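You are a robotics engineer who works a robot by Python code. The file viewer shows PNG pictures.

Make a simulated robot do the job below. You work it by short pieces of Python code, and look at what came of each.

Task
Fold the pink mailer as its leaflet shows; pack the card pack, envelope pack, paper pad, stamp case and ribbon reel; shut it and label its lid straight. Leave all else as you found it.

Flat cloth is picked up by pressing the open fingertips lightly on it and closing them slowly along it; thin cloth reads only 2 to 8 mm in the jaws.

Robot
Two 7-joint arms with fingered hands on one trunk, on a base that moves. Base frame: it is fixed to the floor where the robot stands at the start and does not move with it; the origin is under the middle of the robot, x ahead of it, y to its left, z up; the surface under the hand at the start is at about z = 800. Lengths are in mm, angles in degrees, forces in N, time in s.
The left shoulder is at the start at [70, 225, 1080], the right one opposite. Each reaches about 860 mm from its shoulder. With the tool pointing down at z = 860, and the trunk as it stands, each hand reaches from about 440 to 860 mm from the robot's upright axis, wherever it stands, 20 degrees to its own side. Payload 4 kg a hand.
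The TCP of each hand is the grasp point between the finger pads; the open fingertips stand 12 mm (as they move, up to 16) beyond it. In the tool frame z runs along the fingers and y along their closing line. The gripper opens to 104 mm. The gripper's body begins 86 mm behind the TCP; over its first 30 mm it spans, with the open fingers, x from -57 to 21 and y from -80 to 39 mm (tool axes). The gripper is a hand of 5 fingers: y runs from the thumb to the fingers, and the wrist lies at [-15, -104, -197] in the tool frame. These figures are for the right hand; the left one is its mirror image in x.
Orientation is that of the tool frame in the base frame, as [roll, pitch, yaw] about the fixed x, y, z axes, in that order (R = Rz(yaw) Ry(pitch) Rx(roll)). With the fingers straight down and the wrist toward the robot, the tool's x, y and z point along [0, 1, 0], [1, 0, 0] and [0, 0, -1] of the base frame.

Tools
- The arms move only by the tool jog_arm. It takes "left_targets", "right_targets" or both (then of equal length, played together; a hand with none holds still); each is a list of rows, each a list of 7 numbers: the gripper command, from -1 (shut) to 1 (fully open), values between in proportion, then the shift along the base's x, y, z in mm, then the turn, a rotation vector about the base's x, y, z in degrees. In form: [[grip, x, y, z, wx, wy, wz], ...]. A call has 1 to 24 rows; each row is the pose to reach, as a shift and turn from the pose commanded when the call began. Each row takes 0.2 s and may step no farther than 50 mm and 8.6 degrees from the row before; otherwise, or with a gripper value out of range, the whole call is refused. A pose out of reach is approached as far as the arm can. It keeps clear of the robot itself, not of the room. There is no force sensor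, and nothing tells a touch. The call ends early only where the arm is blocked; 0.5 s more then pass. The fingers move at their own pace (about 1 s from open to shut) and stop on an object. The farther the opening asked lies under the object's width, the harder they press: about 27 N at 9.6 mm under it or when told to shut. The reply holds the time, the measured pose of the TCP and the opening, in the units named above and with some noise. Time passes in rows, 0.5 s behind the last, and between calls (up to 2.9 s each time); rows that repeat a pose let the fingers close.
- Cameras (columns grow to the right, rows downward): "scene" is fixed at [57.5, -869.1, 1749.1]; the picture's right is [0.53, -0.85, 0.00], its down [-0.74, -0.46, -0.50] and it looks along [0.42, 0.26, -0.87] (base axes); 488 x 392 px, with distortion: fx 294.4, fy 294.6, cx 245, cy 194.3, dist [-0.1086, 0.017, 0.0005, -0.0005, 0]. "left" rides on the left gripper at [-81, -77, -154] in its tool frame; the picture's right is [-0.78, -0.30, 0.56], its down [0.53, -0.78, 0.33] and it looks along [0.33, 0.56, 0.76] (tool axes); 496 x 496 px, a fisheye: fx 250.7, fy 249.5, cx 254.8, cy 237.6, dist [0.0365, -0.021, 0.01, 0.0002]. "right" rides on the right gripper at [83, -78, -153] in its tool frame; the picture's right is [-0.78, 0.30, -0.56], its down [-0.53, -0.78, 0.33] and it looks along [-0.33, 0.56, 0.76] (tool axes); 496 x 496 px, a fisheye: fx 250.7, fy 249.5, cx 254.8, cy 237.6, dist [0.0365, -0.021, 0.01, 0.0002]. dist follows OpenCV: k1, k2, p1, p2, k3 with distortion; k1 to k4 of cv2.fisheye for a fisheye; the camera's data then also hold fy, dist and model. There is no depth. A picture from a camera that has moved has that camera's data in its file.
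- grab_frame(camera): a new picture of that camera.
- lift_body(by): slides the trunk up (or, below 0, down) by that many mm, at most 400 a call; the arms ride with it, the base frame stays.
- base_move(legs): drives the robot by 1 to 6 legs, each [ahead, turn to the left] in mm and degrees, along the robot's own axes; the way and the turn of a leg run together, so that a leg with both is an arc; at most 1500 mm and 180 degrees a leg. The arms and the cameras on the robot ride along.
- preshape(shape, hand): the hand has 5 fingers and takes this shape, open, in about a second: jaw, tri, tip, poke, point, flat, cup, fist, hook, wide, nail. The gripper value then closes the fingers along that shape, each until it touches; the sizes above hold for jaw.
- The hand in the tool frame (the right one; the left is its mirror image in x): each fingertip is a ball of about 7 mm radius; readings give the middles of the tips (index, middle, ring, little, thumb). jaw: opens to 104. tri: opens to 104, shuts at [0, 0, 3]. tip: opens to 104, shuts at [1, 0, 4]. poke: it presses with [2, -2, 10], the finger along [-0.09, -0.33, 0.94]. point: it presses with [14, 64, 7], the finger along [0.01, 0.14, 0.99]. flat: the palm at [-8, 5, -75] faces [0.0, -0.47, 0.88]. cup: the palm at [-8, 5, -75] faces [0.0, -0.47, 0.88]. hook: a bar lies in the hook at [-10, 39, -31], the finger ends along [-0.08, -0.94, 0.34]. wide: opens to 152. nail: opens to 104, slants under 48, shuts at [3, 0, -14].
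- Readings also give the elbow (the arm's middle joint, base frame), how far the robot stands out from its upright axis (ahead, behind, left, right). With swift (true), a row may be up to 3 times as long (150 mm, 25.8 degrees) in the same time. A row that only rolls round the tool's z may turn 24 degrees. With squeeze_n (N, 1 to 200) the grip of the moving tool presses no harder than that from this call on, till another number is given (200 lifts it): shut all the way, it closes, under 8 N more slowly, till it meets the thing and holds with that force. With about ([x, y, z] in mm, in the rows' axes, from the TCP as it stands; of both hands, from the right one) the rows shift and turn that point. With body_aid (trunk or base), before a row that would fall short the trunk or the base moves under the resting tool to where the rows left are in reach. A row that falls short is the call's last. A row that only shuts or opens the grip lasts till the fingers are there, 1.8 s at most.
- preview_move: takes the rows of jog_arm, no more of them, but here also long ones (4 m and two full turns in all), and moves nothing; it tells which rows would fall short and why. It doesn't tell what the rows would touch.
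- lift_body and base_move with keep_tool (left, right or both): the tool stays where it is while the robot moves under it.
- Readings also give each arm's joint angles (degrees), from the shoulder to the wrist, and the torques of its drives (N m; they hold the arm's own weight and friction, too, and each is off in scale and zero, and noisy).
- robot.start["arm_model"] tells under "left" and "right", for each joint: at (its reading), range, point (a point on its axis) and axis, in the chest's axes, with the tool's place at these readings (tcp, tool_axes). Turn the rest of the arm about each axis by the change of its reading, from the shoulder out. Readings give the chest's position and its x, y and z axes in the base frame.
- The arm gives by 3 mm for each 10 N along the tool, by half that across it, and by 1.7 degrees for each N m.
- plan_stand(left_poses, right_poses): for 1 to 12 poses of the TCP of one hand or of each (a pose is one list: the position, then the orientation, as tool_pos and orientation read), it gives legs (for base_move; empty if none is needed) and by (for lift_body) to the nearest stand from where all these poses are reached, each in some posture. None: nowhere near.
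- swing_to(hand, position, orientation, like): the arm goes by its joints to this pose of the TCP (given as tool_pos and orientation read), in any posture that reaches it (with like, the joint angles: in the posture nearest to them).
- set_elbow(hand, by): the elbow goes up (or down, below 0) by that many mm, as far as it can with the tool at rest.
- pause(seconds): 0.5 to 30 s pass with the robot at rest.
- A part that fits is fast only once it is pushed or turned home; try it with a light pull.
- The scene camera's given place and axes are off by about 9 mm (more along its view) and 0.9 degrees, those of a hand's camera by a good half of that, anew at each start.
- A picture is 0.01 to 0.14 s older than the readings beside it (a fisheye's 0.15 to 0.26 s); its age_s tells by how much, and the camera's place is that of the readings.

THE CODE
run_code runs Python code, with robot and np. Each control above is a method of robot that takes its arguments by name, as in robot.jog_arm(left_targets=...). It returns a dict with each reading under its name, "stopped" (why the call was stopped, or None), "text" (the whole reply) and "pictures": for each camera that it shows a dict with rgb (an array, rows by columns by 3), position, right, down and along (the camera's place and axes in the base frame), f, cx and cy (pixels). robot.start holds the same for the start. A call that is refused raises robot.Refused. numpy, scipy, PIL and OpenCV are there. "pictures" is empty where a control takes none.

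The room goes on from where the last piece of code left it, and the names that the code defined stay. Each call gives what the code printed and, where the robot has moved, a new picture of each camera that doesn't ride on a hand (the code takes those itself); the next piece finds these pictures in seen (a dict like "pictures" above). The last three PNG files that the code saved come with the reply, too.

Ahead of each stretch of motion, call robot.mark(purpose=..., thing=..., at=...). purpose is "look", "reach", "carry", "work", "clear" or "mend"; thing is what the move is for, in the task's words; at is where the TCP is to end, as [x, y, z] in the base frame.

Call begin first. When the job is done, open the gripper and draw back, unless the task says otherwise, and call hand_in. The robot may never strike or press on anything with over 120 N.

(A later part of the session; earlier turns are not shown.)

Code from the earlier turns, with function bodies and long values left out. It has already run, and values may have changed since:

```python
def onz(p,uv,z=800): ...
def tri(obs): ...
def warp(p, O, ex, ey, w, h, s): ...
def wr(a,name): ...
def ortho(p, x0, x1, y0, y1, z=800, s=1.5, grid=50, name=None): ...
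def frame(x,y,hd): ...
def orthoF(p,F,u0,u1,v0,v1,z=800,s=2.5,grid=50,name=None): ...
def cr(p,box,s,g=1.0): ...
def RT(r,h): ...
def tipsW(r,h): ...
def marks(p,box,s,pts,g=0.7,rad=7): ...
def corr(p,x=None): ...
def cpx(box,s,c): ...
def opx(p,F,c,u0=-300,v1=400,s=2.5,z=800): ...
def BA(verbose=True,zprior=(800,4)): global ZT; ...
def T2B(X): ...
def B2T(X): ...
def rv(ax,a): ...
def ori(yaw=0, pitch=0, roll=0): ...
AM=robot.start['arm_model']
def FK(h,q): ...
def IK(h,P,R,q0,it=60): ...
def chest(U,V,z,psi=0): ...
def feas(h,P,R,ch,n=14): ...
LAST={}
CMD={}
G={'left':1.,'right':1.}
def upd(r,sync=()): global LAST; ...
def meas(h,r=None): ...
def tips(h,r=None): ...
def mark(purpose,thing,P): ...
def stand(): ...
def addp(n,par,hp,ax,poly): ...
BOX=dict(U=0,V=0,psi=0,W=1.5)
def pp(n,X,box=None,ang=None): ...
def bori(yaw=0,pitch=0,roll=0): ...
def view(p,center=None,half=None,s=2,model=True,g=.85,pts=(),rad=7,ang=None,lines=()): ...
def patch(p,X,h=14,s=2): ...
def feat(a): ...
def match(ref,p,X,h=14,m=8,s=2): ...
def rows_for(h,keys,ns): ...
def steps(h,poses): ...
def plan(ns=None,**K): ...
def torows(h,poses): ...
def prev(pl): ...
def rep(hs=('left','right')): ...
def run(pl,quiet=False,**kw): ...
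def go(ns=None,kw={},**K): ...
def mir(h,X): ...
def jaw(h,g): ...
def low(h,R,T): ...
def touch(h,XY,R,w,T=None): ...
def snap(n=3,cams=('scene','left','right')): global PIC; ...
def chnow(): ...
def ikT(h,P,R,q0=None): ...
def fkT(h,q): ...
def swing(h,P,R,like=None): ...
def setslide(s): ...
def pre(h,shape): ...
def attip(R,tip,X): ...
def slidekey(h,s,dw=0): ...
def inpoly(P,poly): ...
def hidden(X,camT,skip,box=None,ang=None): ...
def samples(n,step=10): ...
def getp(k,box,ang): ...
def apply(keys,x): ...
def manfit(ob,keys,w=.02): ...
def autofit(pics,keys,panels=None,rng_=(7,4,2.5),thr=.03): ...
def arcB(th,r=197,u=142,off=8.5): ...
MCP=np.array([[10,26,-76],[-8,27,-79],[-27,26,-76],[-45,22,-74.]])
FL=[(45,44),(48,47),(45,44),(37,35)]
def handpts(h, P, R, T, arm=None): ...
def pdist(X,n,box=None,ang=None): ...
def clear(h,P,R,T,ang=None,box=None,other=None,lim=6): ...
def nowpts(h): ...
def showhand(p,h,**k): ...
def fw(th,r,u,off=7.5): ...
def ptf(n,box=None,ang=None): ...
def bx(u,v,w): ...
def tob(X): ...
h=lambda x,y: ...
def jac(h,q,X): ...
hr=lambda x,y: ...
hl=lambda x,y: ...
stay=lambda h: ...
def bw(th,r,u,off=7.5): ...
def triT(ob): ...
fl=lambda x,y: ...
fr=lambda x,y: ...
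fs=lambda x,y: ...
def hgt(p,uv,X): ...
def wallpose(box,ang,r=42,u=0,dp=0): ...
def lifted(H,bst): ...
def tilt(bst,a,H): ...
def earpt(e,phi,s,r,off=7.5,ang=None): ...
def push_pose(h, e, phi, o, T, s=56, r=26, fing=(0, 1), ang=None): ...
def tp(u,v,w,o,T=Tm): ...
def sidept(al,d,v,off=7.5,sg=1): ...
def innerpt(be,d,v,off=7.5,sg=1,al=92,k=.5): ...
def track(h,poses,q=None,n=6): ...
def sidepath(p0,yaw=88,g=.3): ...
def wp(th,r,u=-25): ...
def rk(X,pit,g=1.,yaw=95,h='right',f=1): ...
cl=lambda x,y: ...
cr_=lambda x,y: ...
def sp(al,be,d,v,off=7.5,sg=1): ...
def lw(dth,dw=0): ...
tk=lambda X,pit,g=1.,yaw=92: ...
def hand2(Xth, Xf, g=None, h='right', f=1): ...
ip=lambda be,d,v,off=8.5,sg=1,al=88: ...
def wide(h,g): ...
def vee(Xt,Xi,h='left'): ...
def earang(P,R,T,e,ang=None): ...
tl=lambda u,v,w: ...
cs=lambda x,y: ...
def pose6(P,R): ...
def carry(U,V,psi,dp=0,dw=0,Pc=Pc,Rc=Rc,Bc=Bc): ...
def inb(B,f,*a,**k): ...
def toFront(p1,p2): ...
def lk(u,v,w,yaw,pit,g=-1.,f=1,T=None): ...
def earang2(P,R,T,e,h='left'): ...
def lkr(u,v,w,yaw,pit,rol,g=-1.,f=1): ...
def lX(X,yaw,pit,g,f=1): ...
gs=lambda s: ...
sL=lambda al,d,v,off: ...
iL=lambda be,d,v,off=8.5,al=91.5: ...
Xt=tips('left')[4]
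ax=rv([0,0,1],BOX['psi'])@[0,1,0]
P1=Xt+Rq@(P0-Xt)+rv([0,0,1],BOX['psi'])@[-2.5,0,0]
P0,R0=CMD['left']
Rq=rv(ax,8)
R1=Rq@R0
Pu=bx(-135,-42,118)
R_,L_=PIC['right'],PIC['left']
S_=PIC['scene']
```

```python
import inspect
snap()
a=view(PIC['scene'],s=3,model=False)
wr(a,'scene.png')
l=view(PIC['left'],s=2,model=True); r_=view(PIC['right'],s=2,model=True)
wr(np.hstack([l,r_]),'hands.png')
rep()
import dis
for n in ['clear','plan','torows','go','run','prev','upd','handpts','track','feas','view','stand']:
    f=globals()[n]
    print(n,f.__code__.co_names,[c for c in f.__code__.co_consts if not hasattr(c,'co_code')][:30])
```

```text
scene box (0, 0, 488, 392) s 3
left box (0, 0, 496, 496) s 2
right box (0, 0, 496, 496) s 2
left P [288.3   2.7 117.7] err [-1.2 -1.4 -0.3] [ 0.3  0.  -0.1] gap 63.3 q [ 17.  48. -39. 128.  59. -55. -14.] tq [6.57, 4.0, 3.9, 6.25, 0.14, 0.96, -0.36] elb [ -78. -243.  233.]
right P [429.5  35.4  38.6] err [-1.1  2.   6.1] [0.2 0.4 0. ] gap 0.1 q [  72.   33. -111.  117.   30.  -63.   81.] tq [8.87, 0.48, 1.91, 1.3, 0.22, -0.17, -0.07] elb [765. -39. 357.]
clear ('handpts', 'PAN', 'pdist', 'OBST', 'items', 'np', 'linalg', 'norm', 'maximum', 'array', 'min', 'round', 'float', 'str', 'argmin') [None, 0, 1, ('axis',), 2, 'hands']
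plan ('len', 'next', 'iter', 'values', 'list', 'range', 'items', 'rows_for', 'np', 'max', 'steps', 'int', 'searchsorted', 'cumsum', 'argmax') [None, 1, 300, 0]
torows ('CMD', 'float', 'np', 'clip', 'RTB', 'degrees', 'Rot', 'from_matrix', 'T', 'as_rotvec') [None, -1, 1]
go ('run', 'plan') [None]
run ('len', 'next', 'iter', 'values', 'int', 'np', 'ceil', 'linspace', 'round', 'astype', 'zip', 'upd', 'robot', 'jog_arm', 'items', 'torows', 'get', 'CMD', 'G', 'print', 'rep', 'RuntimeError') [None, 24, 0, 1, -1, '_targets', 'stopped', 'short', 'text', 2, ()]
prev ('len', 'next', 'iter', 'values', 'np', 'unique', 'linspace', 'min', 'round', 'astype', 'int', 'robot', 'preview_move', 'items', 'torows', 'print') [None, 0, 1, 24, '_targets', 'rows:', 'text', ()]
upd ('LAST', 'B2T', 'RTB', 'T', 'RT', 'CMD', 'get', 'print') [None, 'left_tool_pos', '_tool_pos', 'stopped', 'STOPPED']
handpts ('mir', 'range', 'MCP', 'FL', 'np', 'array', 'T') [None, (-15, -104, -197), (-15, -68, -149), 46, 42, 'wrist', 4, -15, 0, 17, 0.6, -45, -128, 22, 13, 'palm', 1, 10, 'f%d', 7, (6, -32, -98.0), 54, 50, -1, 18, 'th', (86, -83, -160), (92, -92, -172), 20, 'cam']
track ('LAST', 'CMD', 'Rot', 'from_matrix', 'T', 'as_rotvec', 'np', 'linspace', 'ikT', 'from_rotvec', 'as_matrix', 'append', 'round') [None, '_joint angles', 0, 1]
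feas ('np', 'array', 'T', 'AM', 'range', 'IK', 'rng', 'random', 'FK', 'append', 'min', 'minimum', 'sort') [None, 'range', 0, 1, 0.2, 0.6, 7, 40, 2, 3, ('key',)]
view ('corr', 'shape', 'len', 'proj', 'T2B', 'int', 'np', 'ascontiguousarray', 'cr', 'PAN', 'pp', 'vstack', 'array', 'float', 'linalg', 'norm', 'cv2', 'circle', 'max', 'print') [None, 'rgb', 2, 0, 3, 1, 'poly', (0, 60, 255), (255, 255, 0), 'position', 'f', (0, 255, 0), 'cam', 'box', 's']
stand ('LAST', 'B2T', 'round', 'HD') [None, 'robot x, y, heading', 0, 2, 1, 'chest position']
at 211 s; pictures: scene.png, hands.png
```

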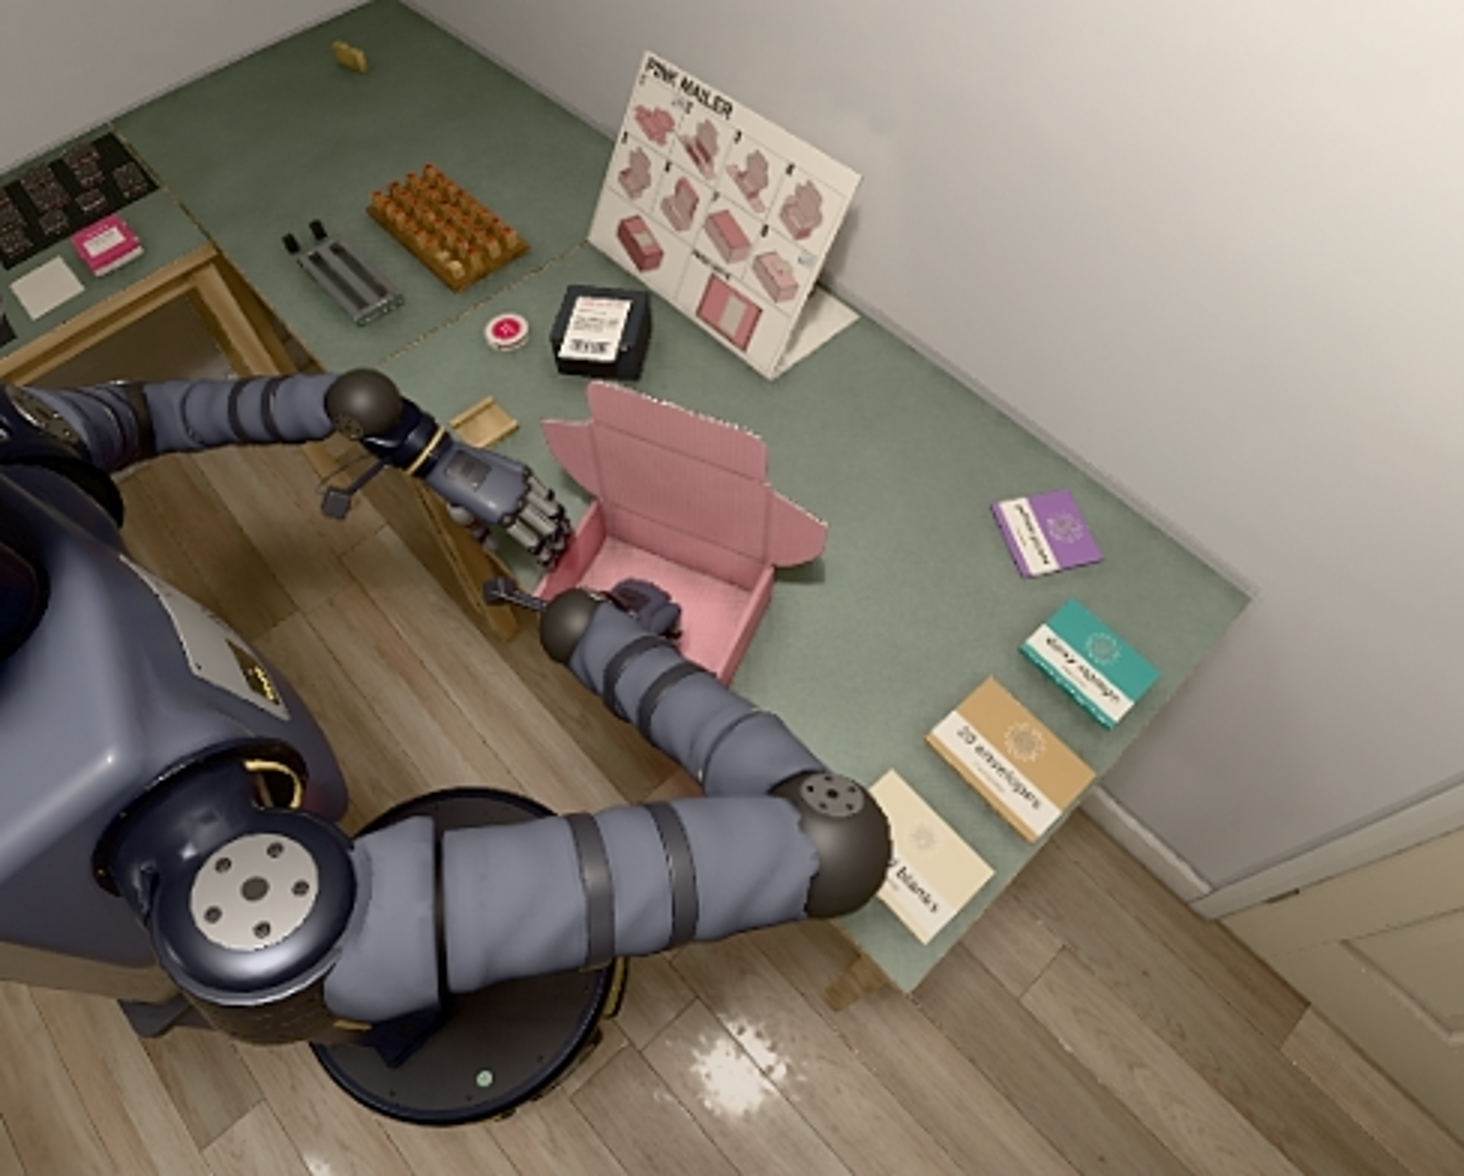

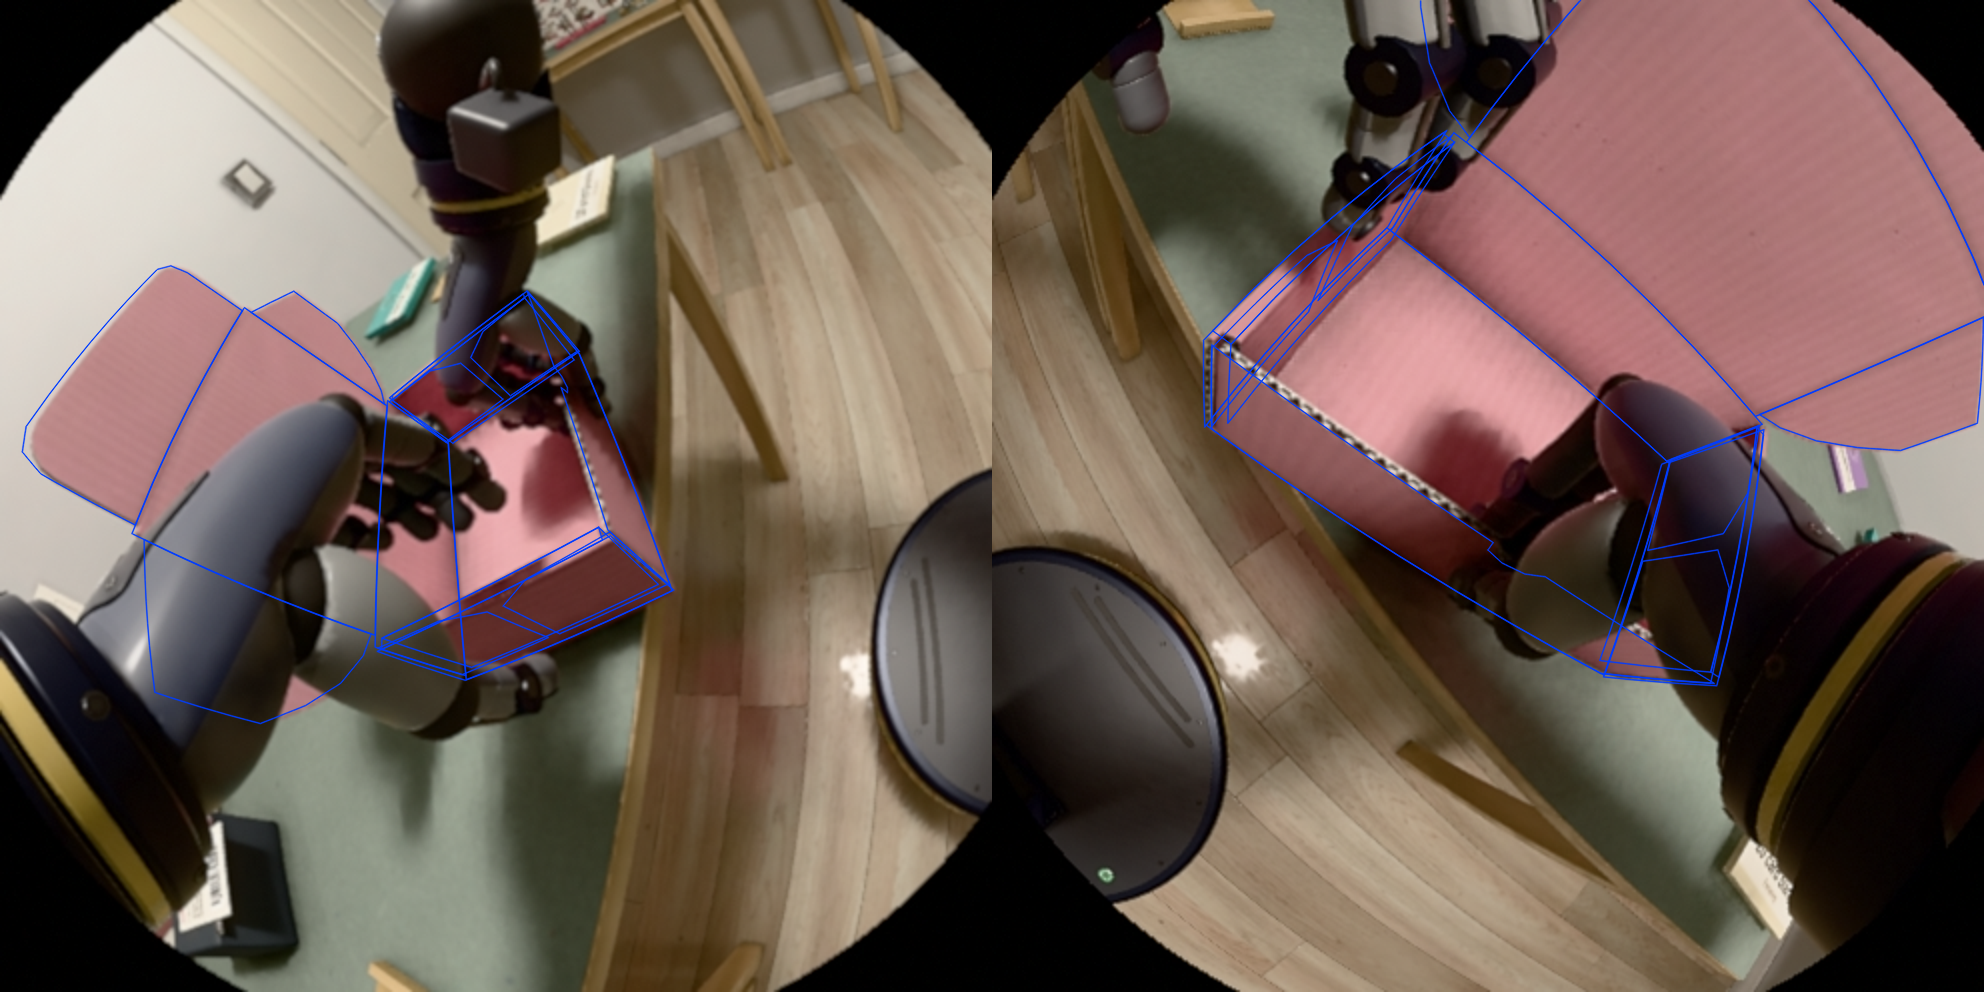

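```python
print(MCP,FL)
print(stand())
for k,v in LAST.items():
    if k not in('pictures','text'): print(k,v)
Pc0,Rc0=CMD['right'][0].copy(),CMD['right'][1].copy(); Bc0=dict(BOX)
def carry(U,V,psi,dw=0,Pc=Pc0,Rc=Rc0,Bc=Bc0):
    Rz=rv([0,0,1],psi-Bc['psi'])
    P=np.array([U,V,0])+Rz@(Pc-np.array([Bc['U'],Bc['V'],0]))+[0,0,dw]
    return P,Rz@Rc
print(rv([0,0,1],90))
P1,R1=carry(430,97,0,6.5); print(P1)
Lk=[(np.array([262,-10,140.]),ori(-55,12,0),G['left']),(np.array([100,0,160.]),ori(-20,10,0),0.0),(np.array([-70,20,150.]),ori(20,8,0),gs(100))]
print(track('left',[(k[0],k[1]) for k in Lk]))
print(track('right',[(P1,R1)]))
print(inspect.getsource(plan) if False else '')
import dis
dis.dis(plan)
```

```text
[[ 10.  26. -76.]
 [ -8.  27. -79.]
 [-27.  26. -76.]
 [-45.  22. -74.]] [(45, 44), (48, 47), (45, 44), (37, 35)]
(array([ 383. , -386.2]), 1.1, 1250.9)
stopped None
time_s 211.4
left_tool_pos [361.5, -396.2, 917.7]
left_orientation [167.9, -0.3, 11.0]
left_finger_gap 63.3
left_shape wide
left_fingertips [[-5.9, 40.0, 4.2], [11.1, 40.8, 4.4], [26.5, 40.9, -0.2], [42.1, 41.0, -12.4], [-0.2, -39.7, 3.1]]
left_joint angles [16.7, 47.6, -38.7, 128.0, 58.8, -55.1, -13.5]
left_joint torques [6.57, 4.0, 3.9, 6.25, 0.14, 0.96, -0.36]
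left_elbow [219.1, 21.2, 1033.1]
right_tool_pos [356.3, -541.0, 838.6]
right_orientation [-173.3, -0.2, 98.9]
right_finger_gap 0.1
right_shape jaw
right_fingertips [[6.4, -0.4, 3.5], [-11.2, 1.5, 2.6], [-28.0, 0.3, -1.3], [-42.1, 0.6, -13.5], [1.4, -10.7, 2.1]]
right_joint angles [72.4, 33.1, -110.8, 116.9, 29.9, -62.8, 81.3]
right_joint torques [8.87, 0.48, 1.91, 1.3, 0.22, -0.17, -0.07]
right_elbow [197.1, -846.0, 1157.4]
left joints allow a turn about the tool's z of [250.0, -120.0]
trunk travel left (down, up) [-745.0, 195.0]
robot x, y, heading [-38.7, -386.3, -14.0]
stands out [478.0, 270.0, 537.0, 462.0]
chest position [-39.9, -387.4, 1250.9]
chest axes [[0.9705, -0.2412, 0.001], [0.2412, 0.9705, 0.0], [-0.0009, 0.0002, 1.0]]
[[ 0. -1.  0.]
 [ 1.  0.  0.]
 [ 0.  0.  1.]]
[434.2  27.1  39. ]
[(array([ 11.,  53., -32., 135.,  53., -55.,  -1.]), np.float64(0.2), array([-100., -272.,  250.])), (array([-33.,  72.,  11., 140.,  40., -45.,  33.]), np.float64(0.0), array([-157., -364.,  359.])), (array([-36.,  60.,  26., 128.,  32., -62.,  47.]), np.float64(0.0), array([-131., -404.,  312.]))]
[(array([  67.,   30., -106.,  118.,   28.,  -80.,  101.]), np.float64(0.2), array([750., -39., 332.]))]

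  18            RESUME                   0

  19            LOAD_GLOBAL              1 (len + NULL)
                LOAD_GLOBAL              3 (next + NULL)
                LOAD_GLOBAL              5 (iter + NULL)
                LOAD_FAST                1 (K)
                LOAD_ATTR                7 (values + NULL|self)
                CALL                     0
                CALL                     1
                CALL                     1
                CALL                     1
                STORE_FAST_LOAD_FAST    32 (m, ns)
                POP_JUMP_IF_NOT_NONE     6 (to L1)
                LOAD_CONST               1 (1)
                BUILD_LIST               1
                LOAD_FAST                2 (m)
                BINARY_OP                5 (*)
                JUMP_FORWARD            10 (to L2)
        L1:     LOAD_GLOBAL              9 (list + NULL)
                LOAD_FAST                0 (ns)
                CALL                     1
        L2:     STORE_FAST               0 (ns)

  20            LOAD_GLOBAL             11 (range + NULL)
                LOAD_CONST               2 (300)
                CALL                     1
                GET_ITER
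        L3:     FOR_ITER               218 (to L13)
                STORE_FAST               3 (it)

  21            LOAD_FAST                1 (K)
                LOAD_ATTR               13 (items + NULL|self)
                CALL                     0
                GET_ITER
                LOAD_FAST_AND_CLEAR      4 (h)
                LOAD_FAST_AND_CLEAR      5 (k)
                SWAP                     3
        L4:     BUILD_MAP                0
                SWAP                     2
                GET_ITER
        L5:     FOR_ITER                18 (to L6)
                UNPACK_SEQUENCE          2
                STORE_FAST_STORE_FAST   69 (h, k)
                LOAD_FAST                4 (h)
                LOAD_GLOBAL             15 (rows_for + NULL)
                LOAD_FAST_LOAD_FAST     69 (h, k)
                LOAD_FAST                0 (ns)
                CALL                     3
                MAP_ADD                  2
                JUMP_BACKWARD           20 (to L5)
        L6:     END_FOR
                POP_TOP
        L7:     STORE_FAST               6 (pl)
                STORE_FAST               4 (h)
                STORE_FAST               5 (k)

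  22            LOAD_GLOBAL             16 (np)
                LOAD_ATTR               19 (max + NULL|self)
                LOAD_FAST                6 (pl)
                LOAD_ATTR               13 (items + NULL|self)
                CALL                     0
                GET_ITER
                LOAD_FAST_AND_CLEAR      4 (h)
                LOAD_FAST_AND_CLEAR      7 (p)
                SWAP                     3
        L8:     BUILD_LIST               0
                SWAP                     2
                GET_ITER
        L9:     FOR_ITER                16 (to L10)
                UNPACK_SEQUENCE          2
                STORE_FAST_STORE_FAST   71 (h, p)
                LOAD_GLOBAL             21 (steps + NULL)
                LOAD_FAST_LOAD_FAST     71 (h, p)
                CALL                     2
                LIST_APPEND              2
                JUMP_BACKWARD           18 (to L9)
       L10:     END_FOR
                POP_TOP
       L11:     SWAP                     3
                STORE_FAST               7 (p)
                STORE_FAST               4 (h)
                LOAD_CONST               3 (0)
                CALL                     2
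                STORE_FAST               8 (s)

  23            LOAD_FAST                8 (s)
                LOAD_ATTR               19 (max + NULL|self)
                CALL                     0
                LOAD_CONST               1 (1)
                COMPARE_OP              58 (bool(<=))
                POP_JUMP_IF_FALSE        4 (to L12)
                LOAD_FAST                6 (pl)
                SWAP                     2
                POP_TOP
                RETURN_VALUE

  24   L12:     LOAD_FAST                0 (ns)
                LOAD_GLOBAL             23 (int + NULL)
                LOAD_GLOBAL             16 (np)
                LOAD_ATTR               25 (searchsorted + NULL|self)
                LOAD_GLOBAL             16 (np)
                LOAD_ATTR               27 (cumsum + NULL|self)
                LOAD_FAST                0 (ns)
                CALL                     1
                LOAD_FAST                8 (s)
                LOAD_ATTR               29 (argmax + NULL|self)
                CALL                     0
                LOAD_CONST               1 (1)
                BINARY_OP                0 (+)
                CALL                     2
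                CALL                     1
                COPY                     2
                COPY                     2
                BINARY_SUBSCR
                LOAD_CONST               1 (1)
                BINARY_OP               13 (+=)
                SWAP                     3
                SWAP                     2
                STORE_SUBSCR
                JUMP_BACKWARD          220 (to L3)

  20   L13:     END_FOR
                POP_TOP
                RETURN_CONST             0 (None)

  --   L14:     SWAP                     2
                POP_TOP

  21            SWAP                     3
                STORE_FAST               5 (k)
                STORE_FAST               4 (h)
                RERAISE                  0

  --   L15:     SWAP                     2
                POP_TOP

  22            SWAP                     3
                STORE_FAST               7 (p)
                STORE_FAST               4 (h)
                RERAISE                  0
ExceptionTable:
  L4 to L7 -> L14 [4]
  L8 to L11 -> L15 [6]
at 211 s; pictures: none, as the robot has not moved
```

```python
print(np.array([j['range'] for j in AM['right']['joints']]) if isinstance(AM['right'],dict) and 'joints' in AM['right'] else AM['right'])
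Rk=[(*carry(Bc0['U'],Bc0['V'],Bc0['psi'],6.0),-1),(*carry(415,99,11,6.5),-1),(*carry(430,101,0,6.5),-1)]
pl=plan([1,3,3],left=Lk,right=Rk)
print(len(pl['left']))
for (P,R,g),(P2,R2,g2) in zip(pl['left'],pl['right']):
    print(P,clear('left',P,R,wide('left',g),lim=15))
prev(pl)
```

```text
{'at': [36.78, 127.07, -30.6, 125.22, 110.52, -46.99, 16.65], 'range': [[-66.0, 170.0], [-23.0, 147.0], [-147.0, 147.0], [2.0, 144.0], [-164.0, 164.0], [-115.0, 115.0], [-172.0, 172.0]], 'point': [[69.8, -154.8, 0.1], [69.8, -224.8, 0.1], [34.1, -303.8, 47.9], [-30.6, -494.2, 163.3], [70.4, -490.0, 161.2], [274.9, -445.8, 135.2], [308.0, -445.8, 91.3]], 'axis': [[0.0, -1.0, 0.0002], [-0.8008, -0.0001, -0.5989], [-0.361, -0.7978, 0.4829], [-0.0036, 0.519, 0.8548], [0.97, 0.2095, -0.1231], [0.2288, -0.9581, 0.1725], [0.6019, -0.0001, -0.7986]], 'slides': [False, False, False, False, False, False, False], 'tcp': [379.4, -430.8, -62.0], 'tool_axes': [[0.0001, 1.0, -0.0001], [1.0, -0.0001, 0.0001], [0.0001, -0.0001, -1.0]]}
13
[278.4  -3.9 128.9] {}
[262. -10. 140.] {}
[238.3  -9.4 146.1] {}
[206.4  -7.7 151.6] {}
[170.1  -5.3 156. ] {}
[133.3  -2.6 158.9] {}
[100.   0. 160.] {}
[ 67.7   3.  159.3] {}
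[ 33.4   6.9 157.7] {}
[ -0.3  11.  155.4] {}
[-30.6  14.9 153.1] {}
[-54.7  18.1 151.1] {}
[-70.  20. 150.] {}
13 rows: every row is in reach
left fingertips at the last pose, as now bent (base frame): [[512.0, -57.0, 952.0], [510.0, -40.0, 952.0], [509.0, -24.0, 956.0], [506.0, -9.0, 968.0], [432.0, -58.0, 942.0]]
right fingertips at the last pose, as now bent (base frame): [[352.0, -537.0, 836.0], [349.0, -555.0, 837.0], [344.0, -571.0, 840.0], [343.0, -586.0, 852.0], [339.0, -540.0, 838.0]]
at 211 s; pictures: scene
```

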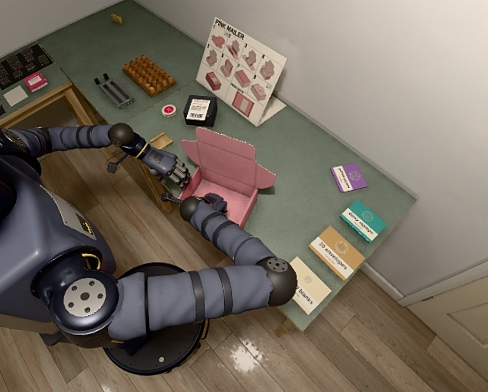

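```python
mark('carry','pink mailer',Rk[-1][0])
run(pl)
snap()
BOX.update(U=430,V=101,psi=0)
try:
    autofit([PIC['scene'],PIC['left'],PIC['right']],['U','V','psi'])
except Exception as e: print('ERR',e)
print(BOX)
wr(view(PIC['scene'],center=bx(0,0,80),half=90,s=6),'scene.png')
wr(np.hstack([view(PIC['left'],s=2),view(PIC['right'],s=2)]),'hands.png')
```

```text
left P [-69.6  18.9 150.4] err [ 0.4 -1.1  0.4] [-0.1  0.2 -0.2] gap 85.6 q [-34.  57.  27. 129.  32. -63.  44.] tq [0.8, 8.53, 5.33, 5.33, -0.7, 0.74, -0.36] elb [-124. -408.  299.]
right P [433.6  31.1  39.1] err [-0.6  0.   0.1] [ 0.2 -0.1 -0.1] gap 0.1 q [  68.   30. -106.  117.   28.  -80.  101.] tq [12.56, 0.63, 5.19, 2.37, -0.59, -0.37, -0.01] elb [749. -35. 330.]
{'U': 427.8, 'V': 99.4, 'psi': 2.0} bias [0.2 0.  1. ] 306 med 0.37
{'U': 427.8252970588286, 'V': 99.38416904814954, 'psi': 2.021006040594255, 'W': 1, 'rx': 0, 'ry': 0}
scene box (132, 107, 312, 287) s 6
left box (0, 0, 496, 496) s 2
right box (0, 0, 496, 496) s 2
at 215 s; pictures: scene, scene.png, hands.png
```

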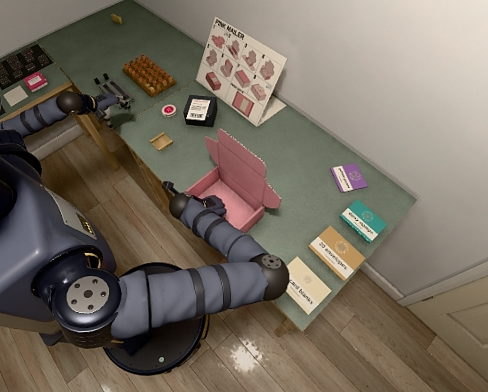

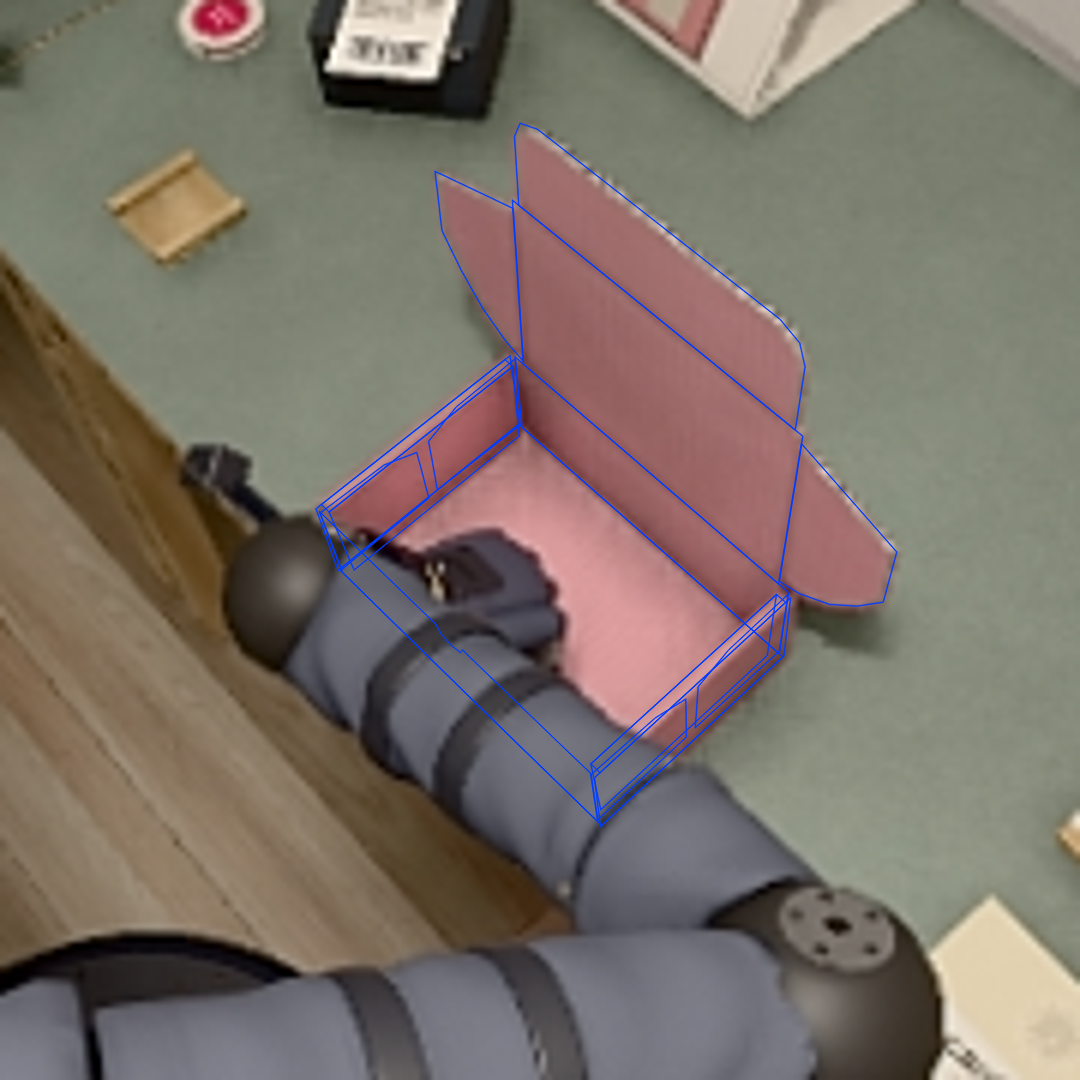

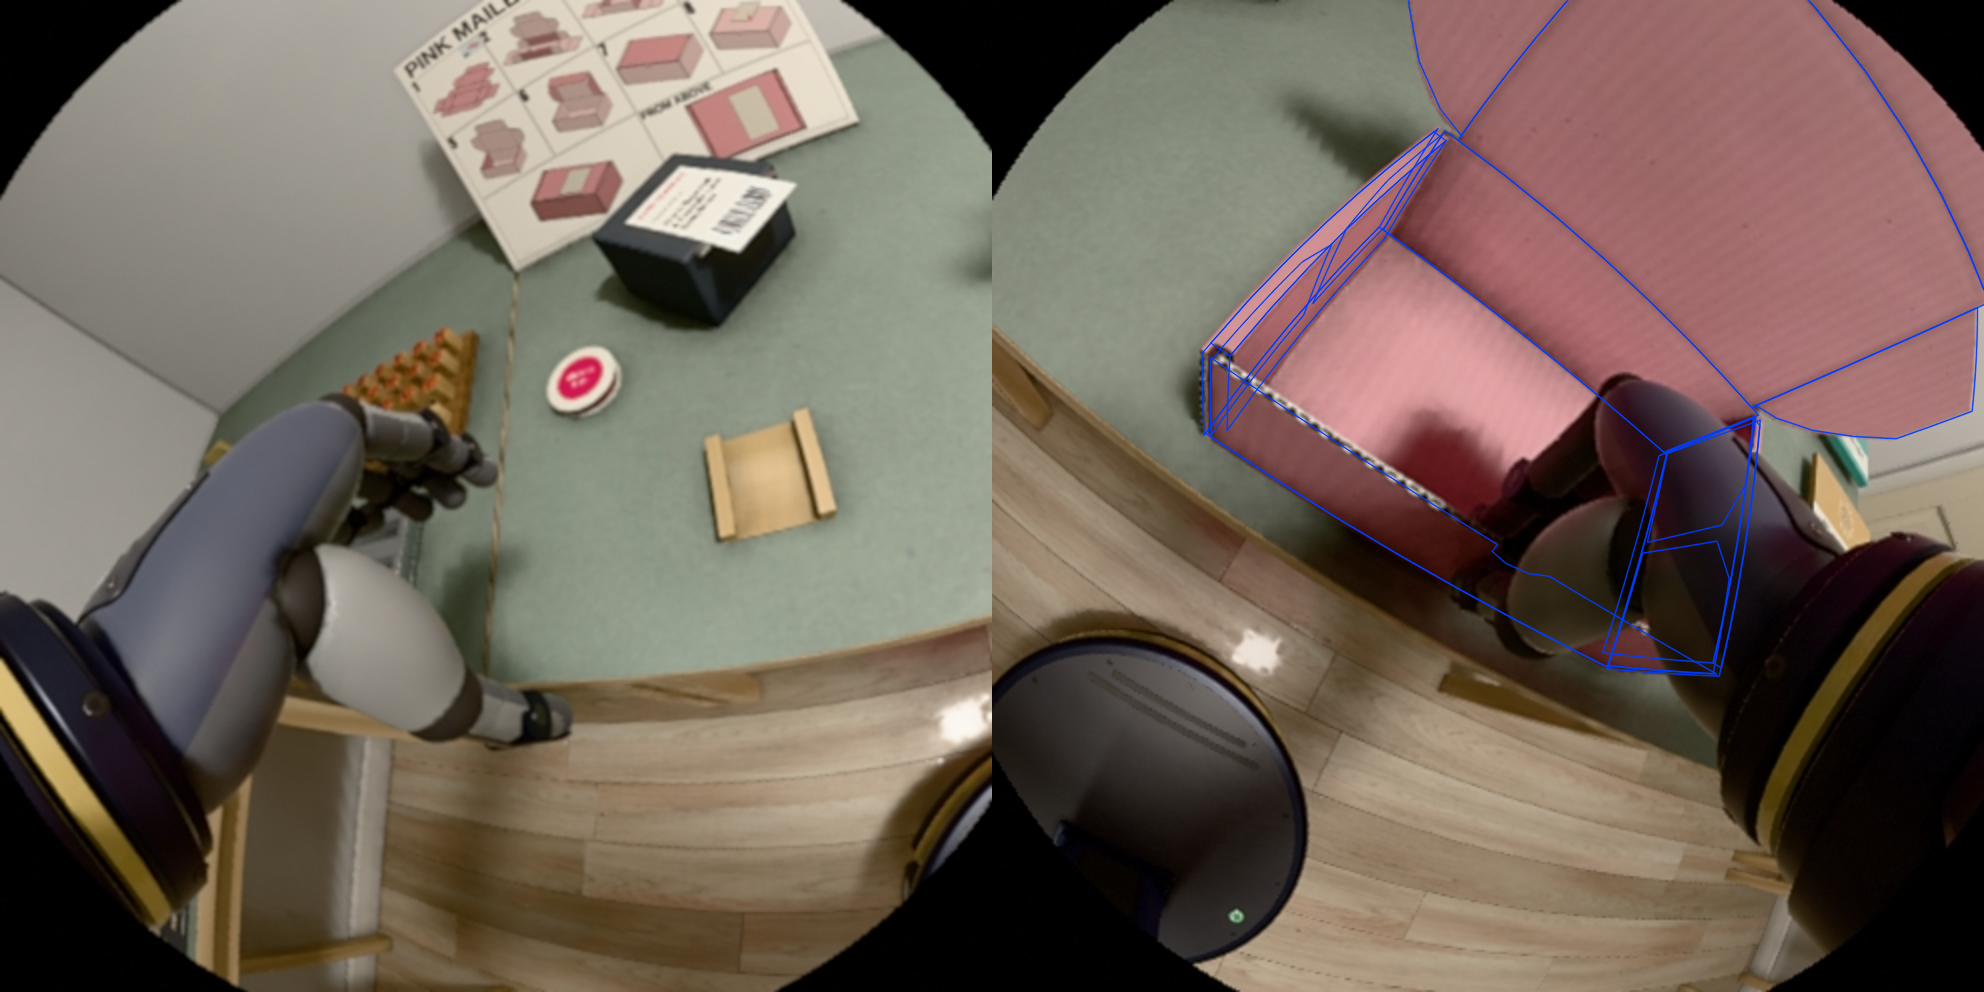

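```python
PIC0={k:v for k,v in PIC.items()}
mark('carry','pink mailer',CMD['right'][0]+np.array([-3,182,0]))
r=robot.base_move(legs=[[182,0]])
print(r['text'][:600])
upd(r,sync=('left','right'))
print(stand()); rep()
snap()
BOX.update(U=BOX['U']+CMD['right'][0][0]-433.6,V=BOX['V']+CMD['right'][0][1]-31.1)
autofit([PIC['scene'],PIC['left'],PIC['right']],['U','V','psi'],rng_=(12,7,4,2.5))
print(BOX)
wr(view(PIC['scene'],center=bx(100,0,80),half=120,s=6),'scene.png')
wr(np.hstack([view(PIC['left'],s=2),view(PIC['right'],s=2)]),'hands.png')
```

```text
time_s: 217.0
left_tool_pos: [644.1, -97.5, 951.7]
left_orientation: [172.1, -0.2, 94.7]
left_finger_gap: 85.6
left_shape: wide
left_fingertips: [[-6.1, 49.6, 3.6], [11.0, 50.3, 3.6], [27.2, 50.9, 1.9], [42.2, 48.5, -14.9], [0.0, -52.2, 3.5]]
left_joint angles: [-34.2, 57.1, 26.7, 129.2, 32.0, -63.4, 43.9]
left_joint torques: [1.45, 8.93, 4.81, 5.32, -0.71, 0.85, -0.33]
left_elbow: [246.7, 65.4, 1098.0]
right_tool_pos: [523.5, -587.6, 838.4]
right_orientation: [-173.0, 0.0, 76.2]
right_finger_gap: 0.1
right_shape: jaw
right_fingertips: [[5.9, 0.5, 2.8], [-11.2, 1.5, 2.6], [-27.1, 0.1, -1.3], [
(array([ 379., -209.]), 1.1, 1250.6)
left P [-73.7 197.8 151.7] err [0. 0. 0.] [0. 0. 0.] gap 85.6 q [-34.  57.  27. 129.  32. -63.  44.] tq [1.45, 8.93, 4.81, 5.32, -0.71, 0.85, -0.33] elb [-127. -228.  298.]
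right P [430.9 209.   38.4] err [0. 0. 0.] [0. 0. 0.] gap 0.1 q [  68.   30. -106.  117.   29.  -80.  101.] tq [12.89, 0.82, 5.04, 2.1, -0.64, -0.25, -0.05] elb [746. 142. 331.]
{'U': 426.7, 'V': 278.9, 'psi': -0.8} bias [0.1 0.  0.3] 245 med 0.36
{'U': 426.6656504059357, 'V': 278.8529676680841, 'psi': -0.7706247345768216, 'W': 1, 'rx': 0, 'ry': 0}
scene box (160, 65, 400, 305) s 6
left box (0, 0, 496, 496) s 2
right box (0, 0, 496, 496) s 2
at 217 s; pictures: scene, scene.png, hands.png
```

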